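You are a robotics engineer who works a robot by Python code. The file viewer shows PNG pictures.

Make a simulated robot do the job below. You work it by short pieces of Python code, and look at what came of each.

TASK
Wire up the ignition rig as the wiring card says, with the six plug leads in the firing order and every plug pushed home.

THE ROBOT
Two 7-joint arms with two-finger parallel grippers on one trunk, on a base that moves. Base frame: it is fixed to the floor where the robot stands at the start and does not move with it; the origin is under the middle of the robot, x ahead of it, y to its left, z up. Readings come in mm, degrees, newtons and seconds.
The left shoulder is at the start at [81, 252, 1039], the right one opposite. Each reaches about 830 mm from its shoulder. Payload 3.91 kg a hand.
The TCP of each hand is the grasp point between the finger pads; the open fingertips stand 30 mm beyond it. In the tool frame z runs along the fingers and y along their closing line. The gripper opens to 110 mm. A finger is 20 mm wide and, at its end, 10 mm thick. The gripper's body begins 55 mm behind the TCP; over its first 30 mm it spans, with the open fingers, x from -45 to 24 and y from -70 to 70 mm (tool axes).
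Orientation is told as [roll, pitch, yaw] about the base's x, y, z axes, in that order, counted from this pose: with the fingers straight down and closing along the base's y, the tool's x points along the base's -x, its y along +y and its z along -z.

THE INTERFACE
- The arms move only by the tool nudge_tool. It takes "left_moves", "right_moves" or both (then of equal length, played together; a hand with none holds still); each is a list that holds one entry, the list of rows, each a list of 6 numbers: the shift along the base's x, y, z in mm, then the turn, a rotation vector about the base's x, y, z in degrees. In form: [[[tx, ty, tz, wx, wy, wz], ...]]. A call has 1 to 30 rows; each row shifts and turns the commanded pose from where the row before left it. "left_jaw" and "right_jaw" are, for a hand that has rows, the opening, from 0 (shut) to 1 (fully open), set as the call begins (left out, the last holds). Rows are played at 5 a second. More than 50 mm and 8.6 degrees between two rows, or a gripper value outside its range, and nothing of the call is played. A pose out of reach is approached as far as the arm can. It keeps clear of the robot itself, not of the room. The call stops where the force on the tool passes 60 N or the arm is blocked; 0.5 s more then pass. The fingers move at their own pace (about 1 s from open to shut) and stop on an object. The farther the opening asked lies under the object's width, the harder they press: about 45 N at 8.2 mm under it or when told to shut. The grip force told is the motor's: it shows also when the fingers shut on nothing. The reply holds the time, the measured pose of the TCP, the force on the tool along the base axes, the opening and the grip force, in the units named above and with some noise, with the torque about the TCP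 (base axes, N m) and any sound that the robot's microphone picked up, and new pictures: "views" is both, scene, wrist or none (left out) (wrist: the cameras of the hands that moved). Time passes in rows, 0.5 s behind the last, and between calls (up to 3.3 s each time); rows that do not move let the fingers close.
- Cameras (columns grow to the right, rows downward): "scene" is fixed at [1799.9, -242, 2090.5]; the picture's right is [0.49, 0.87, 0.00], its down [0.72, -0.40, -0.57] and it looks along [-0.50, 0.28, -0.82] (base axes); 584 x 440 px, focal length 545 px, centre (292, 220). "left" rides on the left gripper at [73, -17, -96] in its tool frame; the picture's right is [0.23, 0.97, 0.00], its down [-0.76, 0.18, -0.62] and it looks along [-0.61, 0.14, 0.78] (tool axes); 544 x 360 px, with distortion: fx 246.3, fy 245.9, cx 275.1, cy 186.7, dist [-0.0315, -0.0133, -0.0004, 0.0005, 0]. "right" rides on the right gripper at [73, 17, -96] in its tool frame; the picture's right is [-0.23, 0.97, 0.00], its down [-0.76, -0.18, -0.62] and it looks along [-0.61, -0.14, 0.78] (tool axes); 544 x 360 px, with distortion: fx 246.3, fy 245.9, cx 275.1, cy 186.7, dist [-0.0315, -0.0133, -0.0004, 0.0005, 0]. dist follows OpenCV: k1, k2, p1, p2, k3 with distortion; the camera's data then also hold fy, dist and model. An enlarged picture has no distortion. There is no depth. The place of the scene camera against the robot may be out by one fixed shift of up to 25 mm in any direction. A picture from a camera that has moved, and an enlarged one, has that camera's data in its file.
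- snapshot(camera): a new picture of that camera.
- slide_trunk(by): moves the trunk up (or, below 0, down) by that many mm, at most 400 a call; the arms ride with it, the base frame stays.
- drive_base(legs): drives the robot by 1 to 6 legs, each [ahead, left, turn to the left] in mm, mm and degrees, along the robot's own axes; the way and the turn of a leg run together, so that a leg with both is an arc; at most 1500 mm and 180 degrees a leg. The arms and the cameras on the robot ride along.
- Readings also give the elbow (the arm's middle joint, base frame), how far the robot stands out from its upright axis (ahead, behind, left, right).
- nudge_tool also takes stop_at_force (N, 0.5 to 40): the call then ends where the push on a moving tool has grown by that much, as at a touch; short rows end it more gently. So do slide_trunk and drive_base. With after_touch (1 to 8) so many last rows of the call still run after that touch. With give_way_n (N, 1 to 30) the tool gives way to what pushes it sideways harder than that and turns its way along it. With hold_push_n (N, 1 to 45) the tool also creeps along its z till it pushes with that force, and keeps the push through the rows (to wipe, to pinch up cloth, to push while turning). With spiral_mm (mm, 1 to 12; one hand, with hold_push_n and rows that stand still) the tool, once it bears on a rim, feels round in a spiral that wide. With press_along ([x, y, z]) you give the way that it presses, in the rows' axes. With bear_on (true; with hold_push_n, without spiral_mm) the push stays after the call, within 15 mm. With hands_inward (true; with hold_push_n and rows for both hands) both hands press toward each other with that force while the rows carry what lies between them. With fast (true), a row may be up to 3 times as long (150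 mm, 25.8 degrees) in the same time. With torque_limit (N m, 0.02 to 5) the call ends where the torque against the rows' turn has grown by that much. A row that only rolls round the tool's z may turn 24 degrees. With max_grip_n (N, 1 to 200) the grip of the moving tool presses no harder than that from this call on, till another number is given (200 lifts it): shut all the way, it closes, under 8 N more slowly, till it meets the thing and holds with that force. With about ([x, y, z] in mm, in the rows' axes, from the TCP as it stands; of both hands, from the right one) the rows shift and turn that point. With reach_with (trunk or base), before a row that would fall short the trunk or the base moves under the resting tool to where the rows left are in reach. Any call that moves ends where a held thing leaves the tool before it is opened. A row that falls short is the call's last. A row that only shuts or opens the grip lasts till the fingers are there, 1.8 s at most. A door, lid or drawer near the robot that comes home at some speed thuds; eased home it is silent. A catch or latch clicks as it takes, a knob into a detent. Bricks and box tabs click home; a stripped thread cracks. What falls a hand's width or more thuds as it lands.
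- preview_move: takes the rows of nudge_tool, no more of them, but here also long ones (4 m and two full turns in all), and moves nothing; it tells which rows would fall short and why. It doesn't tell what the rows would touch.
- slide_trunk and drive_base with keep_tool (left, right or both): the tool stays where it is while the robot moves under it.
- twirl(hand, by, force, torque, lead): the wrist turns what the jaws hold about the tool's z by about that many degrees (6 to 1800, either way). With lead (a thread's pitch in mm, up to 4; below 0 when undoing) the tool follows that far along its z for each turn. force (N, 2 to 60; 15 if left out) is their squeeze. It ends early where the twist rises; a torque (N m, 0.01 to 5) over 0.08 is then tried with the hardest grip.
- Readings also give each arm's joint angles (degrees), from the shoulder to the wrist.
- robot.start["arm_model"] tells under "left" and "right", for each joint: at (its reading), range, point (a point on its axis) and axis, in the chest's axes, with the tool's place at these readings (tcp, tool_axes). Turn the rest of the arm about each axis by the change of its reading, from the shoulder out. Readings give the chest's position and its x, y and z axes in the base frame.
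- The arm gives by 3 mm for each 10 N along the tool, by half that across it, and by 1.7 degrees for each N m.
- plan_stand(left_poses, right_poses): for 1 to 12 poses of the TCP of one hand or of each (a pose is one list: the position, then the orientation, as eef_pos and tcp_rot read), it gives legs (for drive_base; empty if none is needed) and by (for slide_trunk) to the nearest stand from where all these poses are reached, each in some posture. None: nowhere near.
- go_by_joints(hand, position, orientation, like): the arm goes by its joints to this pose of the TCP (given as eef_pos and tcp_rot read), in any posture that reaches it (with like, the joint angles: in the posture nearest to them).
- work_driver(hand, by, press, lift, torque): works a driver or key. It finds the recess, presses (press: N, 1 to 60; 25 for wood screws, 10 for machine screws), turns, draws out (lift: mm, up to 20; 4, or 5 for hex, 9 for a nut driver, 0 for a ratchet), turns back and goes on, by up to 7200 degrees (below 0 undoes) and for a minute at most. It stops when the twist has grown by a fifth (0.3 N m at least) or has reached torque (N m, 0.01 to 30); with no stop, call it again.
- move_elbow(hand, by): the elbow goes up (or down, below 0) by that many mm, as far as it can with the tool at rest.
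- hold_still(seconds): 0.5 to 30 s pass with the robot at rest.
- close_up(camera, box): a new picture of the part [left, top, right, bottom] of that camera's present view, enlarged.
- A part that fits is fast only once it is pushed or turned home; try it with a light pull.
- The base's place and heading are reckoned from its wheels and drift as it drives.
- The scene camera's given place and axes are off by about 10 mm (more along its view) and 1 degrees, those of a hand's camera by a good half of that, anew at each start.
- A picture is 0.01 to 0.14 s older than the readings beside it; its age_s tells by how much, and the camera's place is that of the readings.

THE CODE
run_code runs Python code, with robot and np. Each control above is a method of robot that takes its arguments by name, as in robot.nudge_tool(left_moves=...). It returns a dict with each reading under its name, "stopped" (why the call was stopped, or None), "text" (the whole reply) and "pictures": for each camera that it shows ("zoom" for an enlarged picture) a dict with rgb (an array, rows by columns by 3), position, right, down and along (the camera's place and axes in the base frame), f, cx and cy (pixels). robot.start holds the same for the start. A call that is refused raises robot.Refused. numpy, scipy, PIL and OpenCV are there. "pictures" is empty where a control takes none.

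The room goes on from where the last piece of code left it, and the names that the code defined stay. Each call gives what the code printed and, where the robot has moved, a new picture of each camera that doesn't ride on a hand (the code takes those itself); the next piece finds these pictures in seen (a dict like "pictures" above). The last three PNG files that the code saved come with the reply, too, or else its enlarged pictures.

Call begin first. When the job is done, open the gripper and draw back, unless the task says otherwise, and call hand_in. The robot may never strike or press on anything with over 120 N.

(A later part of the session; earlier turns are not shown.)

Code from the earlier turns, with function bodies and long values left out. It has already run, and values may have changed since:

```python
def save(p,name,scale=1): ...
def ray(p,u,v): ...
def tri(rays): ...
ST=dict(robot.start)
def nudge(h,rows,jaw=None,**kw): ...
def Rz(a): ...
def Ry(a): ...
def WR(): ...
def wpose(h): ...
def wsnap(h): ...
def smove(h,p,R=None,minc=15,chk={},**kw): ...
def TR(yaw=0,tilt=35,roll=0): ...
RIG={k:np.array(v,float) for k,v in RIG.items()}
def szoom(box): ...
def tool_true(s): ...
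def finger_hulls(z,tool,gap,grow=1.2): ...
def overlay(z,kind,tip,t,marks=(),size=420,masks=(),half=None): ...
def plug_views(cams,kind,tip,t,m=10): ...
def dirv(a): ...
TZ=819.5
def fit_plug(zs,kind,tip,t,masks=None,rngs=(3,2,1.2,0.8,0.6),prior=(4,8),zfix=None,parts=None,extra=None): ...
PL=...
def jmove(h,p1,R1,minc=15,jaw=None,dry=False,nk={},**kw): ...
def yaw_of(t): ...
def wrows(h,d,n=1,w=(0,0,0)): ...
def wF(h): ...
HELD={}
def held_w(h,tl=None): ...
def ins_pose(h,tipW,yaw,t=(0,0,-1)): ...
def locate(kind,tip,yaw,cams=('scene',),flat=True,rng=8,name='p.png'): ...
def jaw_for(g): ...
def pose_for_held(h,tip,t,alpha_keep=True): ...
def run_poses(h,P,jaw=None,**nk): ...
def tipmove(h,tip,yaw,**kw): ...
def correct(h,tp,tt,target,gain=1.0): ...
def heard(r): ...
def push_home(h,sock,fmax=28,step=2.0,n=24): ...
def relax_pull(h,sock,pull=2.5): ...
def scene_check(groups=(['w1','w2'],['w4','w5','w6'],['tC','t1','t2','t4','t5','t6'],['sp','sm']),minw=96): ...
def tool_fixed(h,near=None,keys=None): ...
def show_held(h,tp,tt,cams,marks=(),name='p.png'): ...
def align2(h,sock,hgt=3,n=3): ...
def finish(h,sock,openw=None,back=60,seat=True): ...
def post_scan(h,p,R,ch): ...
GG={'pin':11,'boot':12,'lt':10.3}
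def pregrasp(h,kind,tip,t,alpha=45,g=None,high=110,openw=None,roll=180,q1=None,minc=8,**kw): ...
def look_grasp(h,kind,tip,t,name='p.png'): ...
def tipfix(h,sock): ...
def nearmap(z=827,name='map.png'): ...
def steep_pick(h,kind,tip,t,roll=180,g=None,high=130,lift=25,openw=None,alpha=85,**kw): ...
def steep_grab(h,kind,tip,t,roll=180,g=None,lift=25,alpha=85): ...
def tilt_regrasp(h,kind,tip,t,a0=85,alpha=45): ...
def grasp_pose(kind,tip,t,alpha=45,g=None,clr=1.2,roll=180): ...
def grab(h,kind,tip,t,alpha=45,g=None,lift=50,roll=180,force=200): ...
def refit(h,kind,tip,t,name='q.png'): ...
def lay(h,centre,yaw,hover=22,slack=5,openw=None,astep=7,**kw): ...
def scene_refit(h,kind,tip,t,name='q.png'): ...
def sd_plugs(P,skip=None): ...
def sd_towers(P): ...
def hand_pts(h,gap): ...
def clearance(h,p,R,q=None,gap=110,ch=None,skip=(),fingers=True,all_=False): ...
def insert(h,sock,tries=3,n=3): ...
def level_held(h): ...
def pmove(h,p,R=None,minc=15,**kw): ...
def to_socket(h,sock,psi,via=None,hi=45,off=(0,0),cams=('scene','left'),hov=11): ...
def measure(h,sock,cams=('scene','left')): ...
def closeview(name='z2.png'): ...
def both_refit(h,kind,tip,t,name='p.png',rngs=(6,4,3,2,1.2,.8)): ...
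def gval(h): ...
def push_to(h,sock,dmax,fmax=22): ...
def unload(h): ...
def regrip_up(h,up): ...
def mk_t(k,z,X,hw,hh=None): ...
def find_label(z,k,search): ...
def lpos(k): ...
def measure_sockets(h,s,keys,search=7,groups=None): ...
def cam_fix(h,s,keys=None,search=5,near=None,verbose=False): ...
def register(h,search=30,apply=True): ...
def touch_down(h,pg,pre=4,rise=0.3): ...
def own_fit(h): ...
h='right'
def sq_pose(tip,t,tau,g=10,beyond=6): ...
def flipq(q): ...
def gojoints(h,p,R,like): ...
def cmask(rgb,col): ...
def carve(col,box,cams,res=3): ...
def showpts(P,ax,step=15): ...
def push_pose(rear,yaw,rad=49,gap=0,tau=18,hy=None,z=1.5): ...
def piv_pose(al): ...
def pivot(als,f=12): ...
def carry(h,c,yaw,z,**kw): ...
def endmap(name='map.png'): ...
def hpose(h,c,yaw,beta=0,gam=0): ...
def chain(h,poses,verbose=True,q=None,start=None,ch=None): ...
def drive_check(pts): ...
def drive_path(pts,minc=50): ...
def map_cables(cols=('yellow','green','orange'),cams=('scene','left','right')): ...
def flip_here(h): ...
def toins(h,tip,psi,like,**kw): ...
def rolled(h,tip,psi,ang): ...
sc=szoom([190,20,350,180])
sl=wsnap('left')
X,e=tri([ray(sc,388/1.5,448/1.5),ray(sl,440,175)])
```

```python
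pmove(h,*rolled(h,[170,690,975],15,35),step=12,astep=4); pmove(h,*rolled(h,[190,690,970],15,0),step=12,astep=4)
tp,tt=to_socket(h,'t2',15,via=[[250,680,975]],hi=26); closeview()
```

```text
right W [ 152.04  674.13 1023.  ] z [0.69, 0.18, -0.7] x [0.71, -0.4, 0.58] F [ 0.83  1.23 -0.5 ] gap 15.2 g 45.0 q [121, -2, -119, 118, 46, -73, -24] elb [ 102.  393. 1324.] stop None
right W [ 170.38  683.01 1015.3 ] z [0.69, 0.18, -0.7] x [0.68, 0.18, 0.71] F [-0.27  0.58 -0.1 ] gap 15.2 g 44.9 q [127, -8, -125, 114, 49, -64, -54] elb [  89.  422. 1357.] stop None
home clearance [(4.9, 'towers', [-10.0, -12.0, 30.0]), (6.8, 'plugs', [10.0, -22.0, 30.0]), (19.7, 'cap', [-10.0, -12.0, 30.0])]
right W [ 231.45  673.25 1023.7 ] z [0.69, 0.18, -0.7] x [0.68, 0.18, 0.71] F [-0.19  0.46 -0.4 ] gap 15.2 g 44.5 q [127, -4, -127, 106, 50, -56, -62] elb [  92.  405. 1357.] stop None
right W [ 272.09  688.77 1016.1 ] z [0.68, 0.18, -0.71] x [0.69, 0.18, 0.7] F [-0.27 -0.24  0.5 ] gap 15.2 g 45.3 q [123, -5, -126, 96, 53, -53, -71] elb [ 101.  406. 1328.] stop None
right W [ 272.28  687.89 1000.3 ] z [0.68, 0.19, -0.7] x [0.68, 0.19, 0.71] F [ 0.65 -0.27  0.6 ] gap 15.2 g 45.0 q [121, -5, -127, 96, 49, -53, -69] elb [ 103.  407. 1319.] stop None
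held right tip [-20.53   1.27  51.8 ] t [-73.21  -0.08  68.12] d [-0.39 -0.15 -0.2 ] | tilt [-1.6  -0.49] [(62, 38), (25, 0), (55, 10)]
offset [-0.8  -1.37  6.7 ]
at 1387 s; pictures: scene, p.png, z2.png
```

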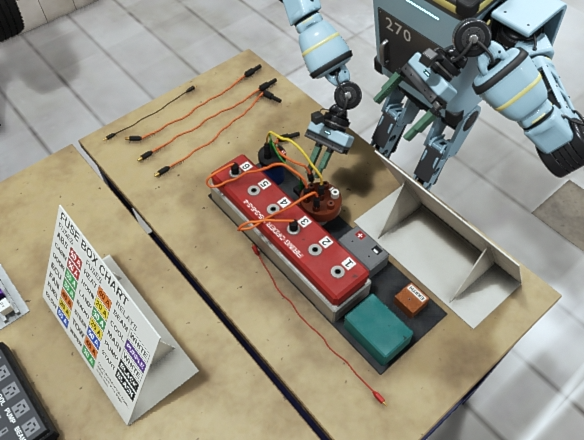

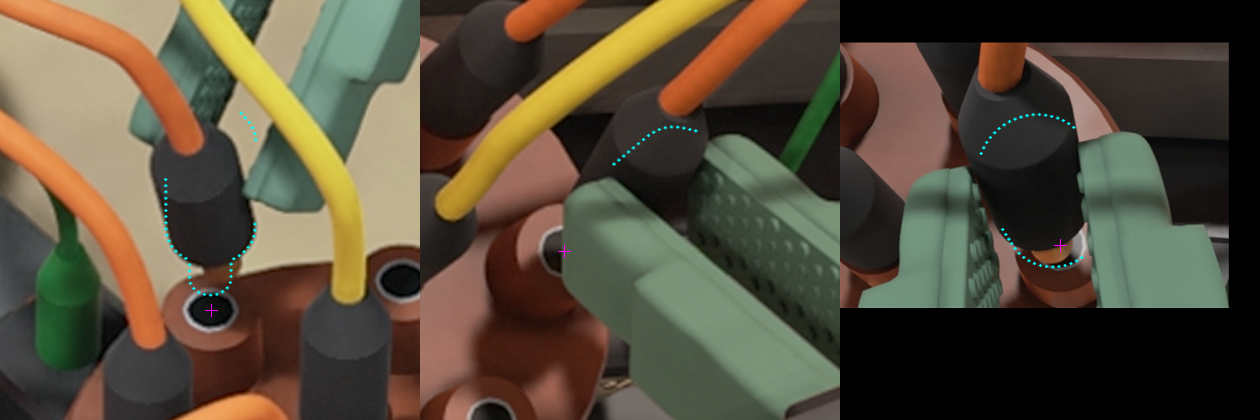

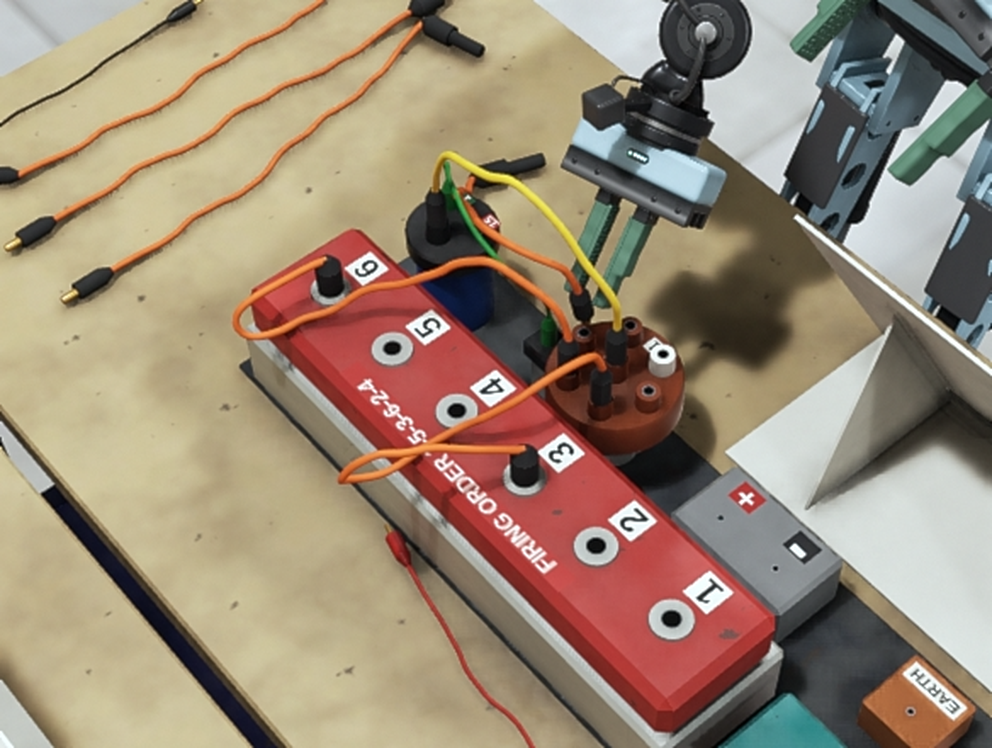

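```python
def refit_held_multi(h,cams=('scene','left'),angs=(0,8,16,24),shifts=(0,4),base=None):
    H0=dict(base or HELD[h]); k=H0['kind']; best=None
    s=wsnap(h); tl=tool_true(s); gap=ST[h+'_finger_gap']; tip,t=held_w(h,tl); cams=list(cams)+[h]
    zs=plug_views(cams,k,tip,t,m=16); zs[-1]['own']=k!='lt'; masks=[finger_hulls(z,tl,gap,1.0) for z in zs]; p,R=tl
    for an in angs:
        for sh in shifts:
            c=H0['tip']-H0['t']*(PL[k]['front']+PL[k]['bl']*0.6); a=Ry(-an)@H0['t']; c=c+sh*np.array([.707,0,.707]); nt=c+a*(PL[k]['front']+PL[k]['bl']*0.6)
            tp,tt,info=fit_plug(zs,k,p+R@nt,R@a,masks,rngs=(3,2,1.2,.8,.6),prior=(3,5),extra=lambda c,t_:np.array([np.degrees(t_@R[:,1])/1.5]))
            sc=sum(i[1] for i in info); print(an,sh,R.T@(tp-p),(R.T@tt).round(3),info)
            if best is None or sc>best[0]: best=(sc,tp,tt)
    _,tp,tt=best; save(np.hstack([overlay(z,k,tp,tt,masks=m) for z,m in zip(zs,masks)]),'p.png'); return R.T@(tp-p),R.T@tt
H0=dict(kind='pin',tip=np.array([-19.5,0,48.5]),t=np.array([-.707,0,.707]))
nt,ntt=refit_held_multi(h,base=H0); print(nt,ntt,ST['right_finger_gap'])
```

```text
0 0 [-17.82   1.96  52.43] [-0.63  0.01  0.78] [(67, 37), (17, 3), (47, 9)]
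0 4 [-16.04  -0.31  49.16] [-0.8  -0.01  0.6 ] [(67, 38), (40, 8), (62, 37)]
8 0 [-25.85   2.95  44.98] [-0.78  0.    0.62] [(49, 18), (13, 5), (46, 17)]
8 4 [-18.42   0.02  48.25] [-0.85  0.    0.53] [(64, 47), (43, 8), (67, 57)]
16 0 [-21.4    1.41  42.23] [-0.82  0.01  0.57] [(44, 17), (25, 3), (39, 9)]
16 4 [-21.01   1.69  46.52] [-0.89  0.04  0.45] [(57, 48), (39, 14), (73, 47)]
24 0 [-19.28  -0.31  31.52] [-0.94 -0.01  0.35] [(20, 5), (33, 8), (67, 30)]
24 4 [-20.65   1.15  46.99] [-0.89  0.03  0.46] [(59, 53), (39, 9), (73, 58)]
[-20.65   1.15  46.99] [-0.89  0.03  0.46] 15.2
at 1387 s; pictures: p.png
```

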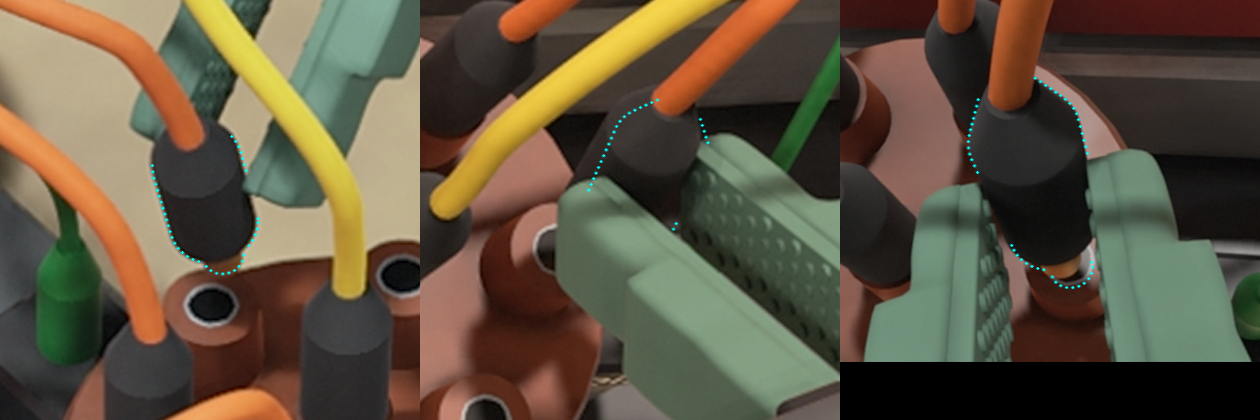

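```python
HELD[h]['tip'],HELD[h]['t']=nt,ntt; level_held(h)
tipmove(h,RIG['t2']+[0,0,9],15,step=4,astep=2.5,minc=3); robot.hold_still(seconds=.5)
tp,tt=measure(h,'t2')
```

```text
right W [261.63 686.56 990.4 ] z [0.86, 0.23, -0.46] x [0.45, 0.11, 0.89] F [0.17 0.27 0.2 ] gap 15.2 g 45.3 q [113, -5, -128, 101, 23, -70, -54] elb [ 112.  406. 1273.] stop None
held right tip [-18.76  -0.6   47.87] t [-85.82  -1.43  51.31] d [ 0.24 -0.01 -0.04] | tilt [3.15 1.71] [(74, 67), (46, 44), (68, 68)]
offset [0.35 3.02 8.83]
at 1389 s; pictures: scene, p.png
```

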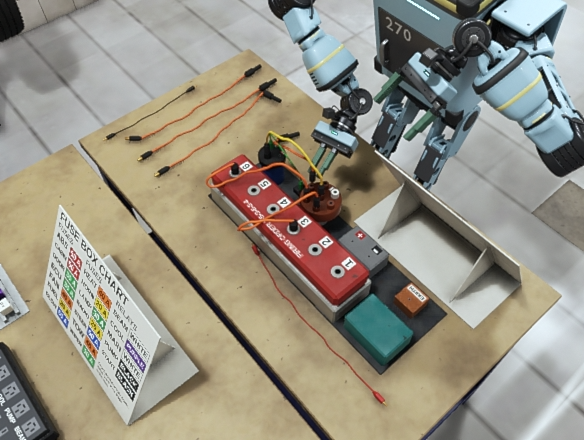

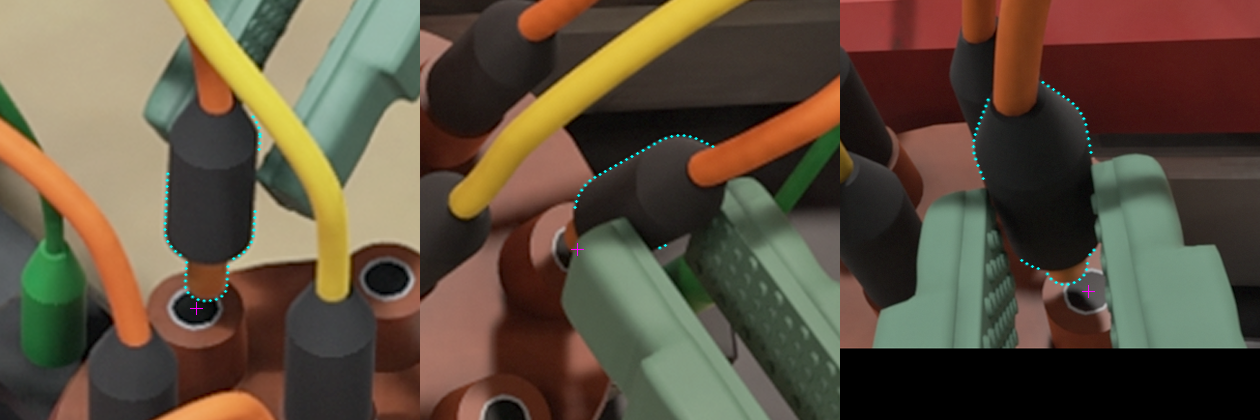

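```python
correct(h,tp,tt*[1,.6,1],RIG['t2']+[0,0,4]); tp,tt=measure(h,'t2')
correct(h,tp,np.array([0,0,-1.]),RIG['t2']+[0,0,2.5],0.9); print(tipfix(h,'t2'))
r=nudge(h,wrows(h,[0,0,-9],11),stop_at_force=4); print(r['stopped'],wF(h),tipfix(h,'t2'))
for i in range(5):
    F=wF(h)
    if F[2]>5: break
    lat=np.clip(F[:2]*0.12,-0.5,0.5)*(np.abs(F[:2])>1.0); r=nudge(h,wrows(h,[lat[0],lat[1],-1.2],2)+[[0]*6]*2); e=tipfix(h,'t2'); print(e,wF(h),heard(r))
tp,tt=measure(h,'t2')
```

```text
held right tip [-18.8   -0.44  47.99] t [-85.76  -1.06  51.42] d [-0.01 -0.01 -0.01] | tilt [0.01 0.53] [(72, 64), (44, 44), (68, 68)]
offset [ 1.02 -0.83  3.51]
[ 0.04 -0.    2.59]
None [1.   0.26 2.9 ] [ 0.01 -0.27 -4.9 ]
[-0.02 -0.29 -5.49] [0.56 0.58 4.  ] []
[-0.01 -0.31 -6.12] [-0.87 -0.6   5.9 ] []
held right tip [-19.05  -0.47  48.15] t [-85.88  -0.95  51.22] d [ 0.01  0.01 -0.  ] | tilt [0.2 0.2] [(73, 64), (45, 44), (68, 49)]
offset [-0.06 -0.18 -6.41]
at 1401 s; pictures: scene, p.png
```

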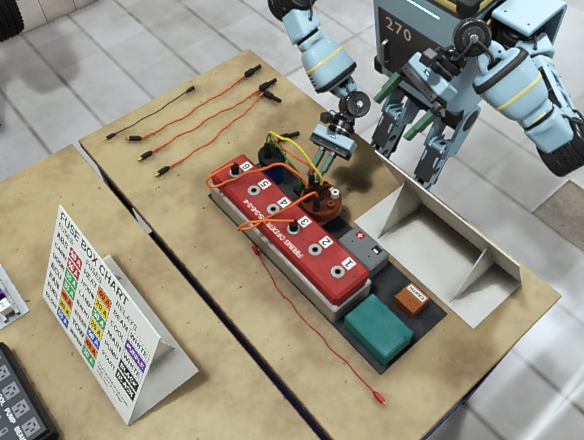

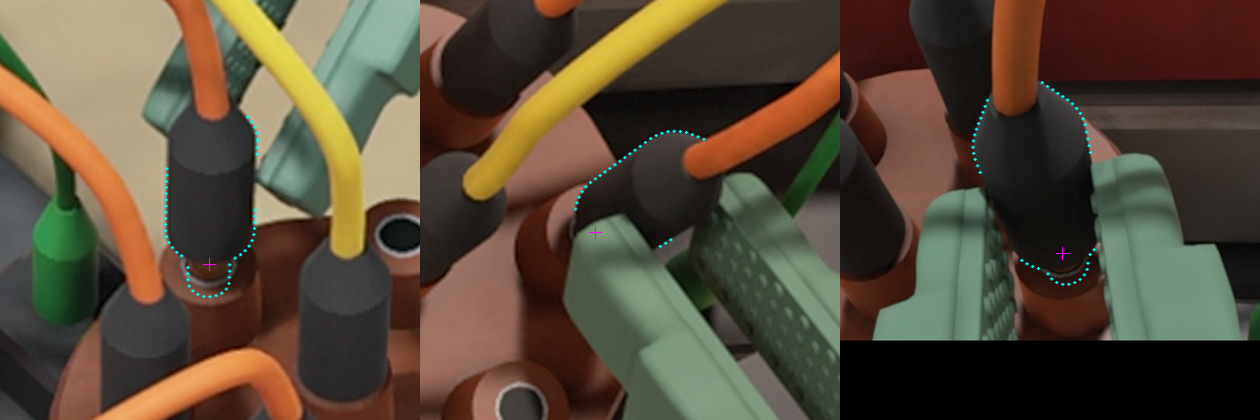

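```python
for i in range(4):
    F=wF(h); lat=np.clip(F[:2]*0.12,-0.5,0.5)*(np.abs(F[:2])>1.0); r=nudge(h,wrows(h,[lat[0],lat[1],-1.0],2)+[[0]*6]*2); e=tipfix(h,'t2'); print(e,wF(h),heard(r))
    if e[2]<-9 or wF(h)[2]>9: break
tp,tt=measure(h,'t2')
```

```text
[-0.03 -0.24 -8.05] [0.39 0.31 3.5 ] []
[-0.02 -0.26 -8.82] [ 0.29 -0.49  3.8 ] []
[-0.02 -0.24 -9.73] [0.03 0.51 4.7 ] []
held right tip [-20.04  -0.3   47.62] t [-87.28  -0.48  48.8 ] d [-0.12 -0.08 -0.07] | tilt [-1.29 -0.48] [(71, 57), (44, 44), (68, 40)]
offset [ -0.9   -0.58 -10.3 ]
at 1403 s; pictures: scene, p.png
```

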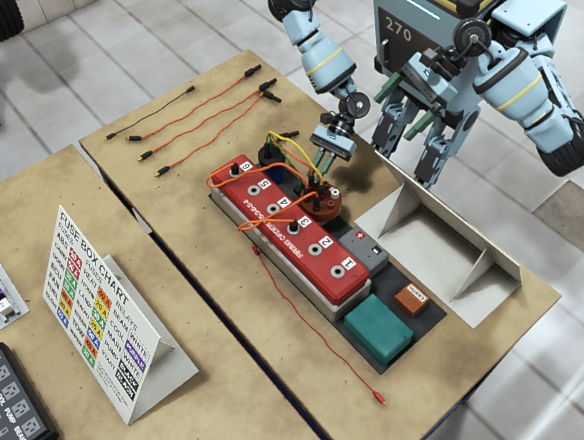

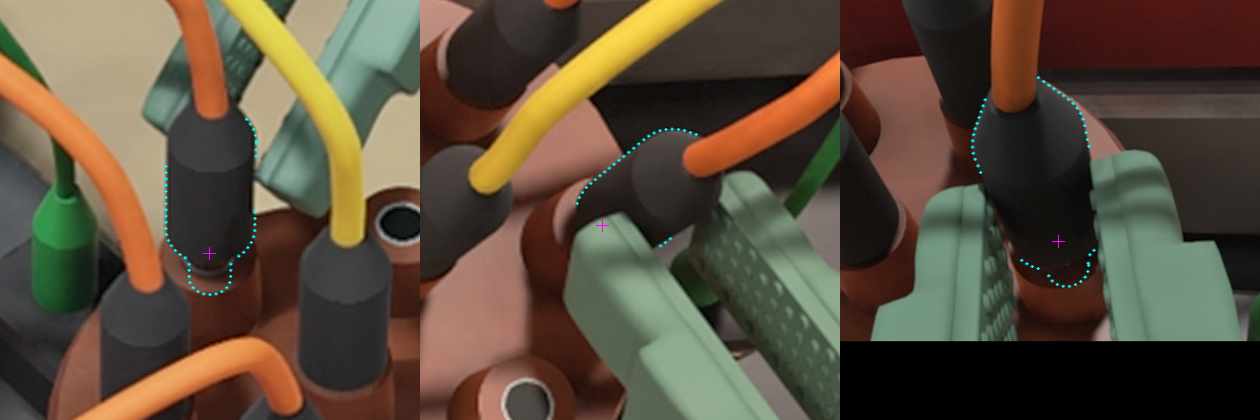

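```python
def regrip_shift(h,fwd,up=0):
    unload(h); k=HELD[h]['kind']; p,R=wpose(h); d=dirv(yaw_of(R[:,2]))*fwd+[0,0,up]
    nudge(h,[[0]*6]*2,jaw=jaw_for(2*PL[k]['r']+4)); r=nudge(h,wrows(h,d,4)+[[0]*6],stop_at_force=4); nudge(h,[[0]*6]*2,jaw=0.0)
    HELD[h]['tip']=HELD[h]['tip']-R.T@d; print('regrip gap',ST[h+'_finger_gap'],'F',wF(h),r['stopped'])
regrip_shift(h,11,1.5); tp,tt=measure(h,'t2')
if tp[2]-RIG['t2'][2]<-6:
    sn=push_home(h,'t2',fmax=30,step=2); print(sn,tipfix(h,'t2'))
    if sn: print(finish(h,'t2',seat=False,openw=22,back=60))
closeview()
```

```text
regrip gap 15.3 F [0.05 0.61 0.  ] None
held right tip [-26.96  -0.27  39.1 ] t [-87.76  -0.64  47.94] d [ 0.13 -0.07  0.03] | tilt [-2.07 -0.58] [(47, 37), (14, 13), (34, 19)]
offset [ -1.5  -0.8 -10.7]
  d 9.6 F [-1.75 -2.86  4.5 ] []
  d 10.1 F [-2.33  0.59  7.2 ] []
  d 11.4 F [-1.94 -0.33 10.9 ] []
  d 12.0 F [-2.21 -0.99 13.3 ] []
  d 12.4 F [-3.04 -1.81 15.2 ] []
  d 15.4 F [-1.7  -0.19 11.4 ] ['heard: snap']
  d 15.9 F [-1.94 -0.75 15.4 ] []
True [ -1.37  -0.67 -17.09]
pull: depth 14.9 F [-2.26  0.05 -4.3 ]
right W [ 223.11  674.12 1001.6 ] z [0.83, 0.22, -0.51] x [0.5, 0.14, 0.86] F [-0.78 -0.63 -0.6 ] gap 22.0 g 0.1 q [114, -2, -125, 110, 26, -75, -56] elb [ 112.  388. 1284.] stop None
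[]
True
at 1423 s; pictures: scene, p.png, z2.png
```

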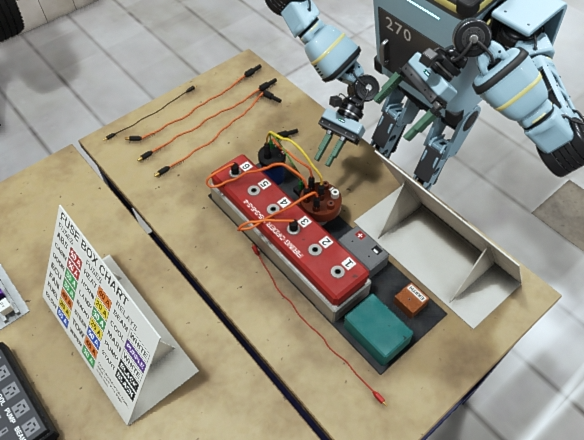

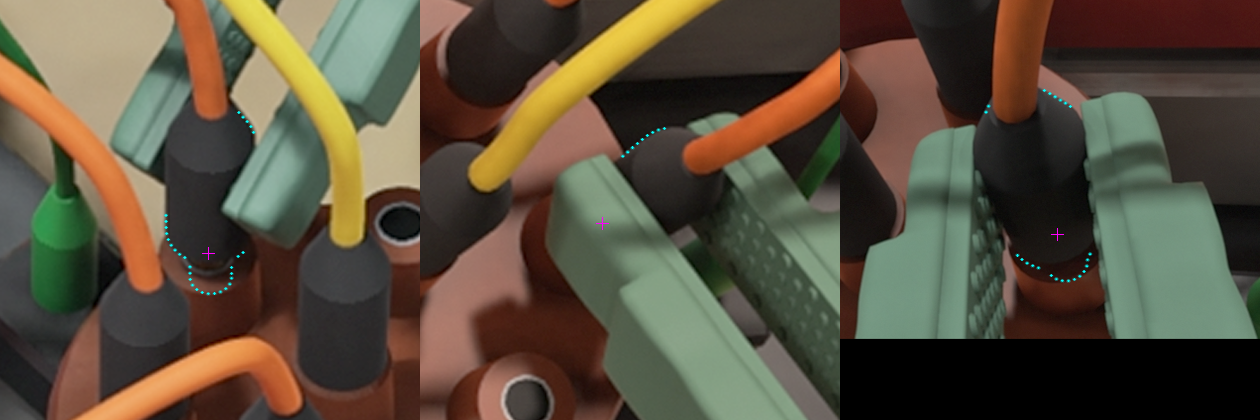

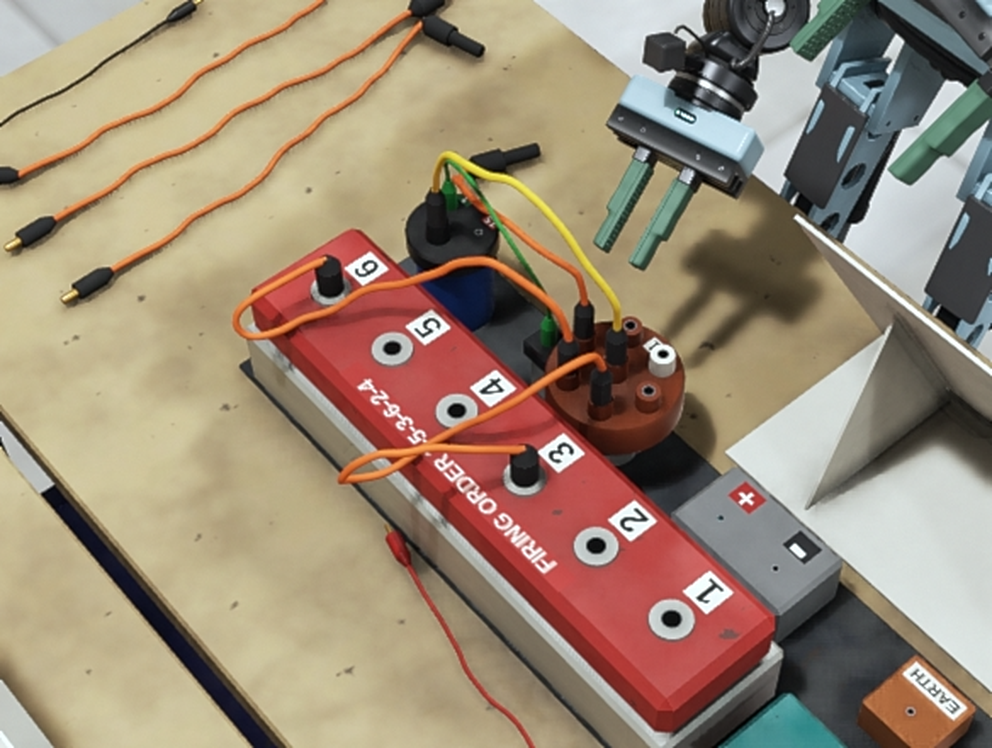

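```python
p,R=wpose(h); smove(h,p-40*R[:,2]+[-20,0,10],minc=5)
jmove(h,[140,520,1130],TR(15,30,0),jaw=0.8); nearmap(); save(wsnap(h),'r.png',2)
```

```text
right W [ 170.72  664.36 1029.9 ] z [0.83, 0.21, -0.51] x [0.5, 0.14, 0.86] F [-0.73  0.39 -0.4 ] gap 22.0 g 0.1 q [117, -2, -122, 121, 30, -83, -54] elb [ 111.  391. 1308.] stop None
right W [ 140.82  521.53 1131.7 ] z [0.48, 0.14, -0.87] x [0.84, 0.22, 0.5] F [ 0.27  0.24 -0.1 ] gap 87.9 g 0.2 q [134, 32, -109, 134, 76, -68, -90] elb [  38.  198. 1386.] stop None
at 1426 s; pictures: scene, map.png, r.png
```

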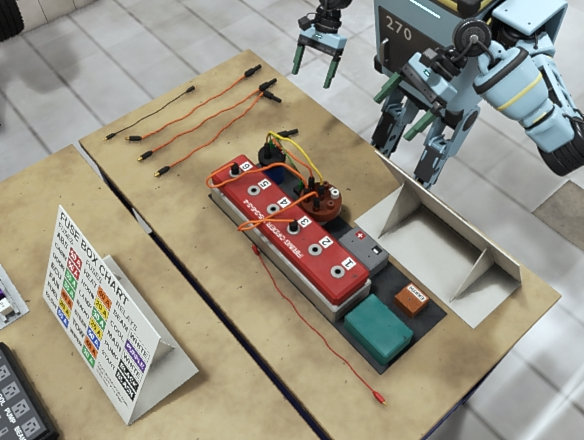

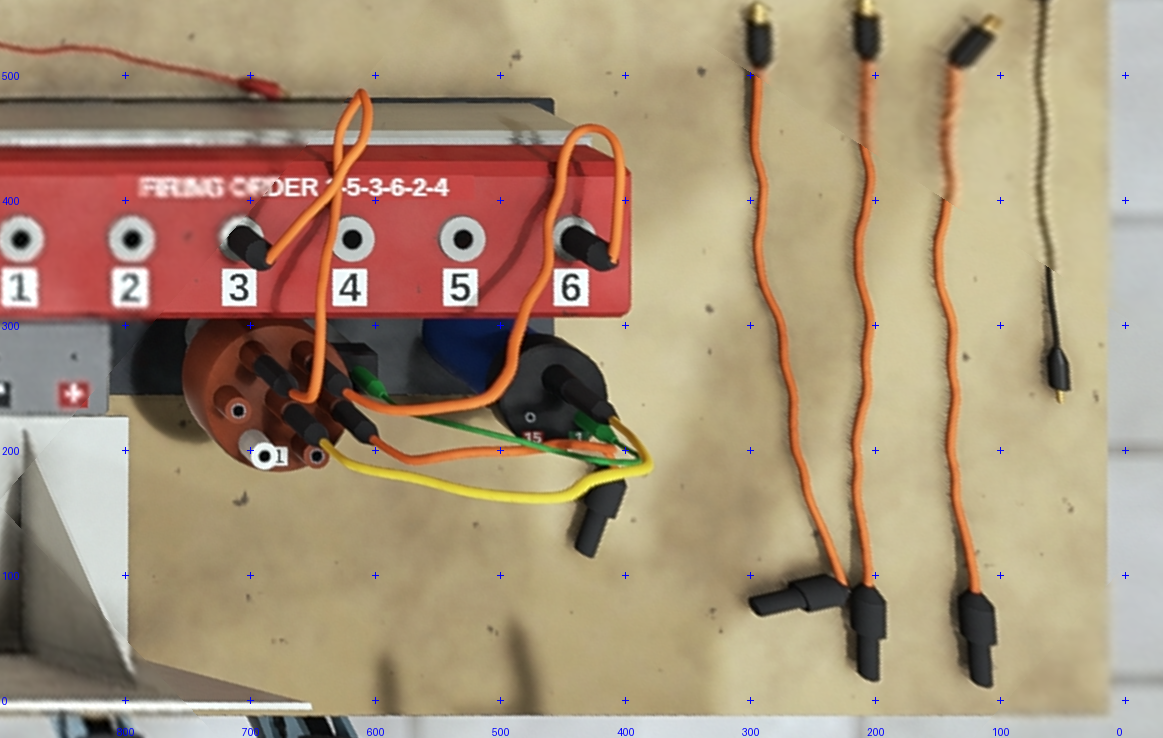

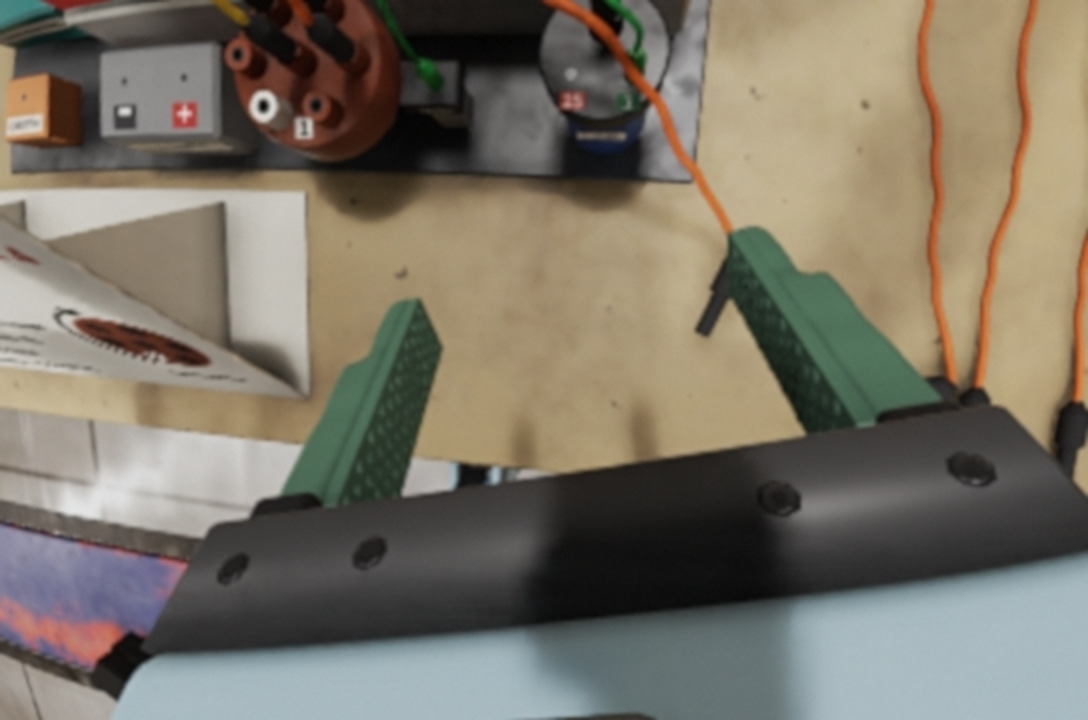

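```python
smove(h,[220,380,1170],TR(7,45,0),jaw=jaw_for(35)); flip_here(h)
tb,tt_=locate('boot',[117,432],163,cams=('scene',))
tb,tt_=pregrasp(h,'boot',tb,tt_,alpha=100,g=15,high=120,roll=180)
tp,tt=both_refit(h,'boot',tb,tt_,name='q.png')
```

```text
right W [ 219.79  377.7  1169.6 ] z [0.7, 0.08, -0.71] x [0.7, 0.09, 0.71] F [0.12 0.9  0.3 ] gap 34.5 g 0.1 q [139, 58, -116, 134, 63, -65, -104] elb [ -47.   86. 1340.] stop None
right W [ 220.27  378.4  1170.  ] z [0.7, 0.08, -0.71] x [0.7, 0.09, 0.7] F [-0.61  0.05  0.3 ] gap 34.5 g 0.1 q [135, 59, -112, 133, -118, 67, 75] elb [ -46.   87. 1334.] stop None
boot tip [120.13 436.83 830.51] yaw 160.3 pitch 0.0 [(210, 168)]
grasp clearance (68.4, 'coil', [24.0, -70.0, -55.0])
right W [165.37 421.15 971.7 ] z [0.17, -0.06, -0.98] x [0.93, -0.34, 0.18] F [-0.31  0.39 -0.2 ] gap 34.5 g 0.2 q [113, 41, -116, 122, -105, 71, 103] elb [  48.  152. 1267.] stop None
right W [161.32 420.63 872.8 ] z [0.16, -0.06, -0.98] x [0.93, -0.33, 0.17] F [-0.22 -0.87 -0.6 ] gap 34.5 g 0.0 q [101, 37, -122, 114, -117, 64, 106] elb [  65.  174. 1217.] stop None
lateral -1.0 dz -2.2 dyaw -1.6 [(220, 160)]
refit [120.71 437.61 830.65] yaw 160.3 moved [ 0.24 -0.16  0.14] [(126, 44), (226, 143)] body centre in tool [ 1.12 -2.84 41.62]
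at 1437 s; pictures: scene, p.png, q.png
```

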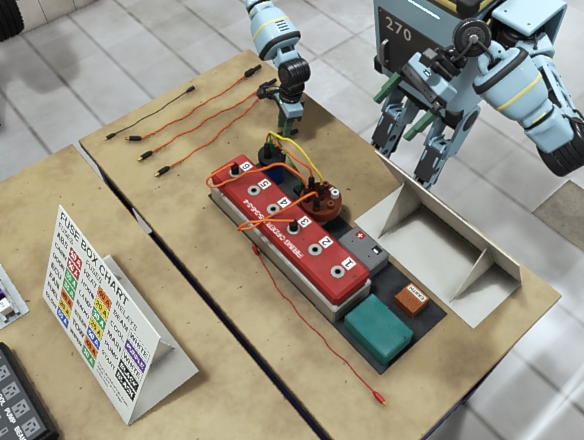

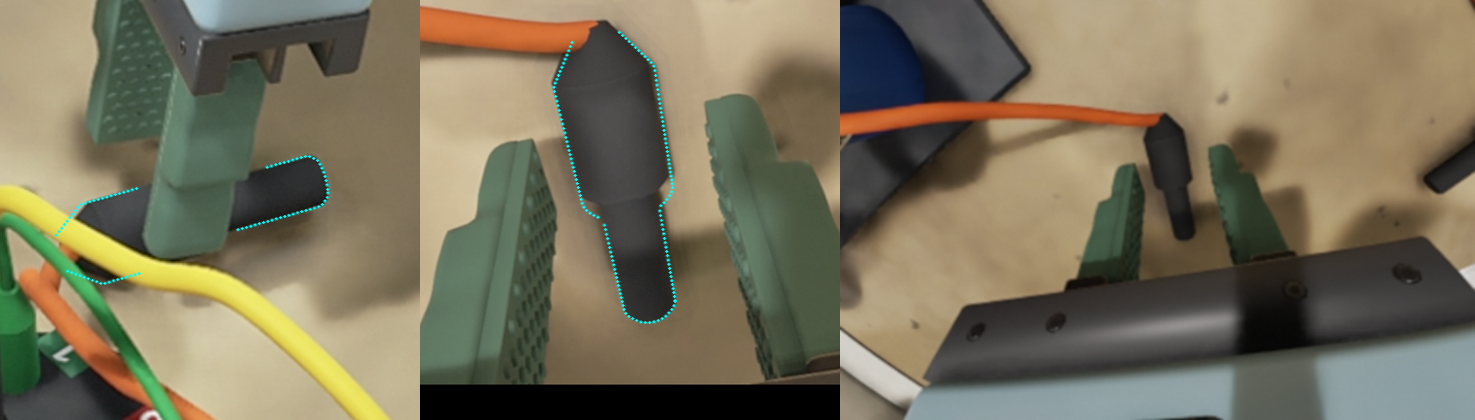

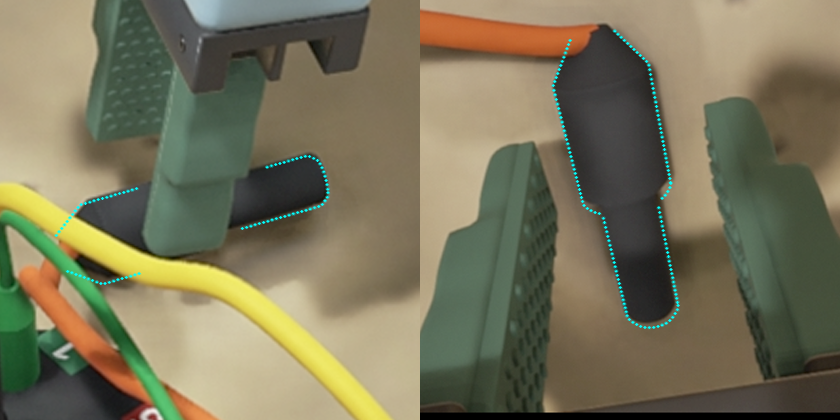

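```python
grab(h,'boot',tb,tt_,alpha=100,g=15,roll=180,lift=15)
for c,yw in (((125,400),-95),((150,400),-85),((110,420),-105)):
    t2=dirv(yw); tip2=np.r_[np.array(c)+51*t2[:2],TZ+11]; p1,R1=pose_for_held(h,tip2,t2); p2,R2=grasp_pose('boot',tip2,t2,45,g=12)
    print(c,yw,chain(h,[(p1+[0,0,15],R1),(p2+[0,0,3],R2)],verbose=True))
```

```text
touch True [ 0.11  2.36 -1.08] F [-0.56  0.24  0.4 ]
closed gap 19.9 g 45.2 [-47.89   0.    12.35] [-0.99  0.   -0.17]
gap 19.9
[124. 394. 866.] {'ok': np.True_, 'clear': (15.7, 'table', [-10.0, -20.0, 30.0]), 'margin': 18.9, 'jump': 6, 'q': [105.0, 47.0, -128.0, 117.0, -105.0, 47.0, -12.0]}
[127. 418. 852.] {'ok': np.True_, 'clear': (4.2, 'table', [10.0, -10.0, 30.0]), 'margin': 2.7, 'jump': 6, 'q': [105.0, 2.0, -142.0, 95.0, -87.0, 83.0, 5.0]}
(125, 400) -95 True
[151. 394. 866.] {'ok': np.True_, 'clear': (15.7, 'table', [-10.0, -20.0, 30.0]), 'margin': 20.8, 'jump': 6, 'q': [104.0, 45.0, -126.0, 111.0, -97.0, 48.0, -30.0]}
[148. 418. 852.] {'ok': np.True_, 'clear': (4.2, 'table', [10.0, -10.0, 30.0]), 'margin': 2.7, 'jump': 6, 'q': [105.0, 2.0, -142.0, 95.0, -94.0, 83.0, -1.0]}
(150, 400) -85 True
[108. 414. 866.] {'ok': np.True_, 'clear': (15.7, 'table', [-10.0, -20.0, 30.0]), 'margin': 14.9, 'jump': 6, 'q': [107.0, 43.0, -132.0, 121.0, -112.0, 45.0, 9.0]}
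[115. 438. 852.] {'ok': np.True_, 'clear': (4.2, 'table', [10.0, -10.0, 30.0]), 'margin': 5.0, 'jump': 6, 'q': [100.0, 5.0, -133.0, 91.0, -86.0, 91.0, 10.0]}
(110, 420) -105 True
at 1442 s; pictures: scene
```

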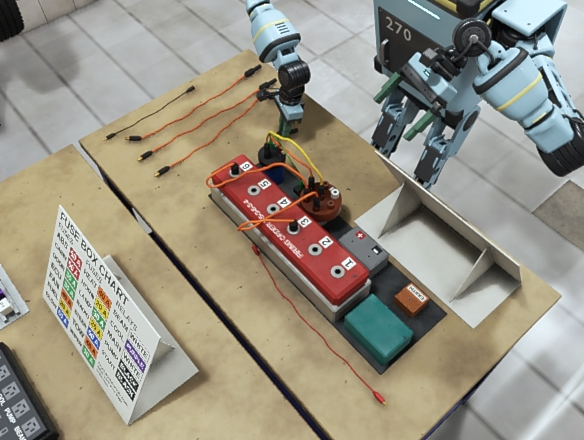

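```python
carry(h,(135,410),-140,15,step=15)
tb,tt_=lay(h,(122,408),-100,openw=25.5)
def tilt2(h,kind,tip,t,a0,alpha=45,g1=None):
    n=max(4,int(abs(a0-alpha)/5)+1); g0=PL[kind]['bl']/2
    P=[grasp_pose(kind,tip,t,a_,g=g_,clr=3) for a_,g_ in zip(np.linspace(a0,alpha,n),np.linspace(g0,g1 or GG[kind],n))]
    run_poses(h,P); robot.hold_still(seconds=.5); return both_refit(h,kind,tip,t)
tb2,tt2=tilt2(h,'boot',tb,tt_,100); closeview()
```

```text
right W [129.39 405.7  867.9 ] z [0.13, 0.11, -0.98] x [0.76, 0.63, 0.17] F [ 0.87 -1.05 -0.4 ] gap 19.8 g 45.0 q [102, 46, -125, 120, -119, 53, 45] elb [  32.  132. 1218.] stop None
right W [121.36 402.47 873.2 ] z [0.03, 0.17, -0.98] x [0.18, 0.97, 0.18] F [-0.51  0.03 -0.5 ] gap 19.8 g 44.9 q [102, 48, -124, 119, -107, 50, -5] elb [  22.  122. 1219.] stop None
early stop [ 0.85  0.52 11.72] [0.02 0.1  0.5 ]
refit [113.13 360.5  830.5 ] -104.7 [(195, 61)]
right W [129.81 427.77 851.8 ] z [-0.18, -0.69, -0.71] x [0.18, 0.68, -0.71] F [ 0.37  0.63 -0.1 ] gap 26.1 g 0.0 q [97, 8, -129, 89, -90, 95, 7] elb [ 114.  327. 1188.] stop None
refit [119.93 364.13 830.51] yaw -97.6 moved [6.8  3.63 0.01] [(51, 6), (104, 65)] body centre in tool [ 5.18  3.46 22.59]
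at 1451 s; pictures: scene, q.png, p.png, z2.png
```

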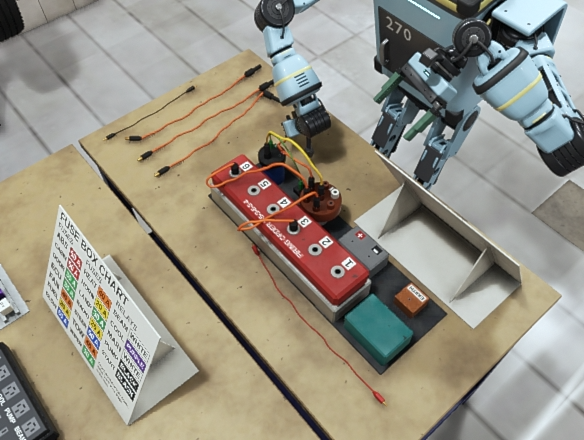

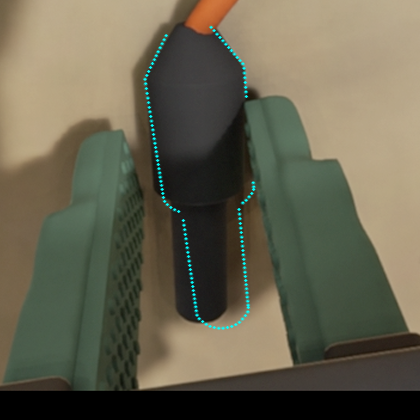

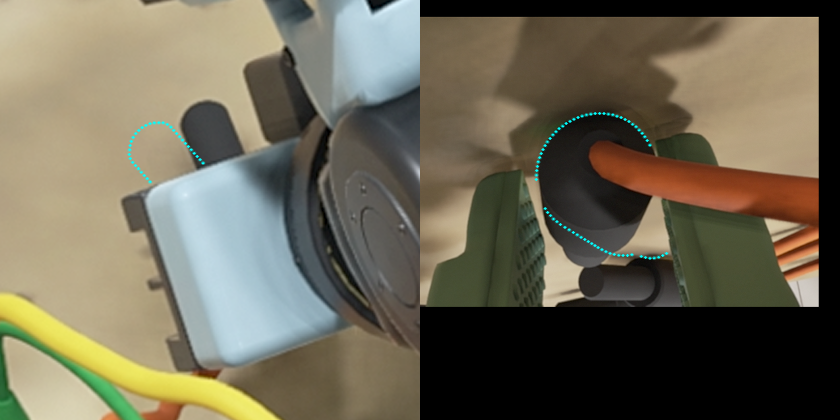

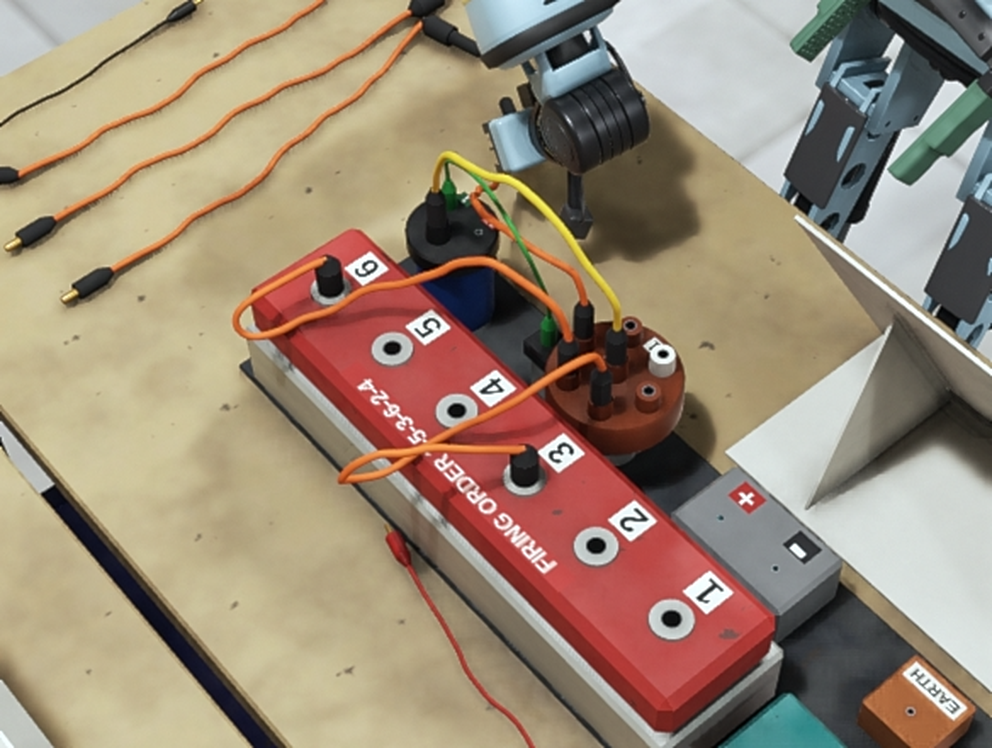

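```python
def multi_refit(h,kind,tip,t,dyaws=(-12,-6,0,6,12),dal=(-4,0,4),name='p.png'):
    s=wsnap(h); tl=tool_true(s); zs=plug_views(['scene',h],kind,tip,t,m=20); zs[1]['own']=kind!='lt'; masks=[finger_hulls(z,tl,ST[h+'_finger_gap'],2.5) for z in zs]; best=None
    Lc=PL[kind]['front']+PL[kind]['bl']/2
    for dy in dyaws:
        for da in dal:
            t_=Rz(dy)@t; tp,tt,info=fit_plug(zs,kind,tip-Lc*t+(Lc+da)*t_,t_,masks,rngs=(4,2.5,1.2,.8),prior=(5,6),zfix=TZ+PL[kind]['r']); sc=sum(i[1] for i in info)
            if best is None or sc>best[0]: best=(sc,tp,tt,info)
    _,tp,tt,info=best; p,R=tl
    print('refit',tp,'yaw',round(yaw_of(tt),1),'moved',tp-tip,info,'body centre in tool',R.T@(tp-tt*Lc-p))
    save(np.hstack([overlay(z,kind,tp,tt,masks=m) for z,m in zip(zs,masks)]),name); return tp,dirv(yaw_of(tt))
def touch_down(h,pg,pre=4,rise=0.3):
    for k in range(3):
        p,R=wpose(h); nudge(h,wrows(h,pg+[0,0,pre]-p,max(1,int(np.ceil(np.linalg.norm(pg-p)/6))))+[[0]*6],stop_at_force=6)
        if not ST['stopped']: break
        print('early stop',wpose(h)[0]-pg,wF(h),ST['stopped'][:90])
    else: return False
    r=nudge(h,wrows(h,[0,0,-pre-6],pre+6),stop_at_force=3); e=wpose(h)[0]-pg; print('touch',bool(r['stopped']),e,'F',wF(h))
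    if rise: nudge(h,wrows(h,[0,0,rise]))
    return bool(r['stopped']) and abs(e[2]+1.2)<3.6
tb2,tt2=multi_refit(h,'boot',np.array([104,362,830.5]),dirv(-112),dyaws=(-6,0,6))
```

```text
refit [103.33 368.   830.62] yaw -113.1 moved [-0.67  6.    0.12] [(50, 50), (114, 78)] body centre in tool [ 4.8   0.13 23.08]
at 1451 s; pictures: p.png
```

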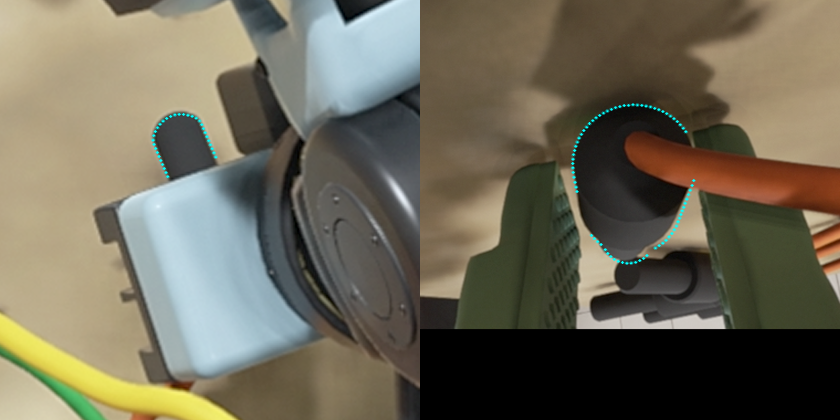

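```python
p,R=wpose(h); tl=tool_true(wsnap(h)); hd=dirv(yaw_of(R[:,2]))
nudge(h,wrows(h,-5.5*hd,3)+[[0]*6]); r=nudge(h,wrows(h,[0,0,-8],8),stop_at_force=3); print(r['stopped'] is not None,wF(h)); nudge(h,wrows(h,[0,0,0.3]))
tb2,tt2=multi_refit(h,'boot',tb2,tt2,dyaws=(0,),dal=(-3,0,3))
def close45(h,kind,tip,t):
    nudge(h,[[0]*6]*2,jaw=0.0,max_grip_n=200); p,R=tool_true(wsnap(h)); Lc=PL[kind]['front']+PL[kind]['bl']/2
    a=R.T@dirv(yaw_of(R[:,2])); a[1]=0; a/=np.linalg.norm(a); c=R.T@(tip-t*Lc-p); c[1]=0
    HELD[h]=dict(kind=kind,tip=c+a*Lc,t=a); print('gap',ST[h+'_finger_gap'],HELD[h],'g',round(gval(h),1),'axis depth',round(float((np.array([10,0,30])-c)@np.array([a[2],0,-a[0]])),1))
close45(h,'boot',tb2,tt2)
nudge(h,wrows(h,[0,0,40],4)+[[0]*6]); save(own_fit(h),'q.png')
```

```text
True [-0.12  0.34 -1.1 ]
refit [103.79 367.36 830.5 ] yaw -113.6 moved [ 0.45 -0.64 -0.12] [(64, 64), (116, 91)] body centre in tool [-0.32 -0.29 25.83]
gap 20.4 {'kind': 'boot', 'tip': array([-36.2 ,   0.  ,  61.91]), 't': array([-0.71,  0.  ,  0.71])} g 12.2 axis depth 10.1
own: axis depth from corner 11.12 y -0.09 gap 20.4 [(69, 60)]
at 1456 s; pictures: scene, p.png, q.png
```

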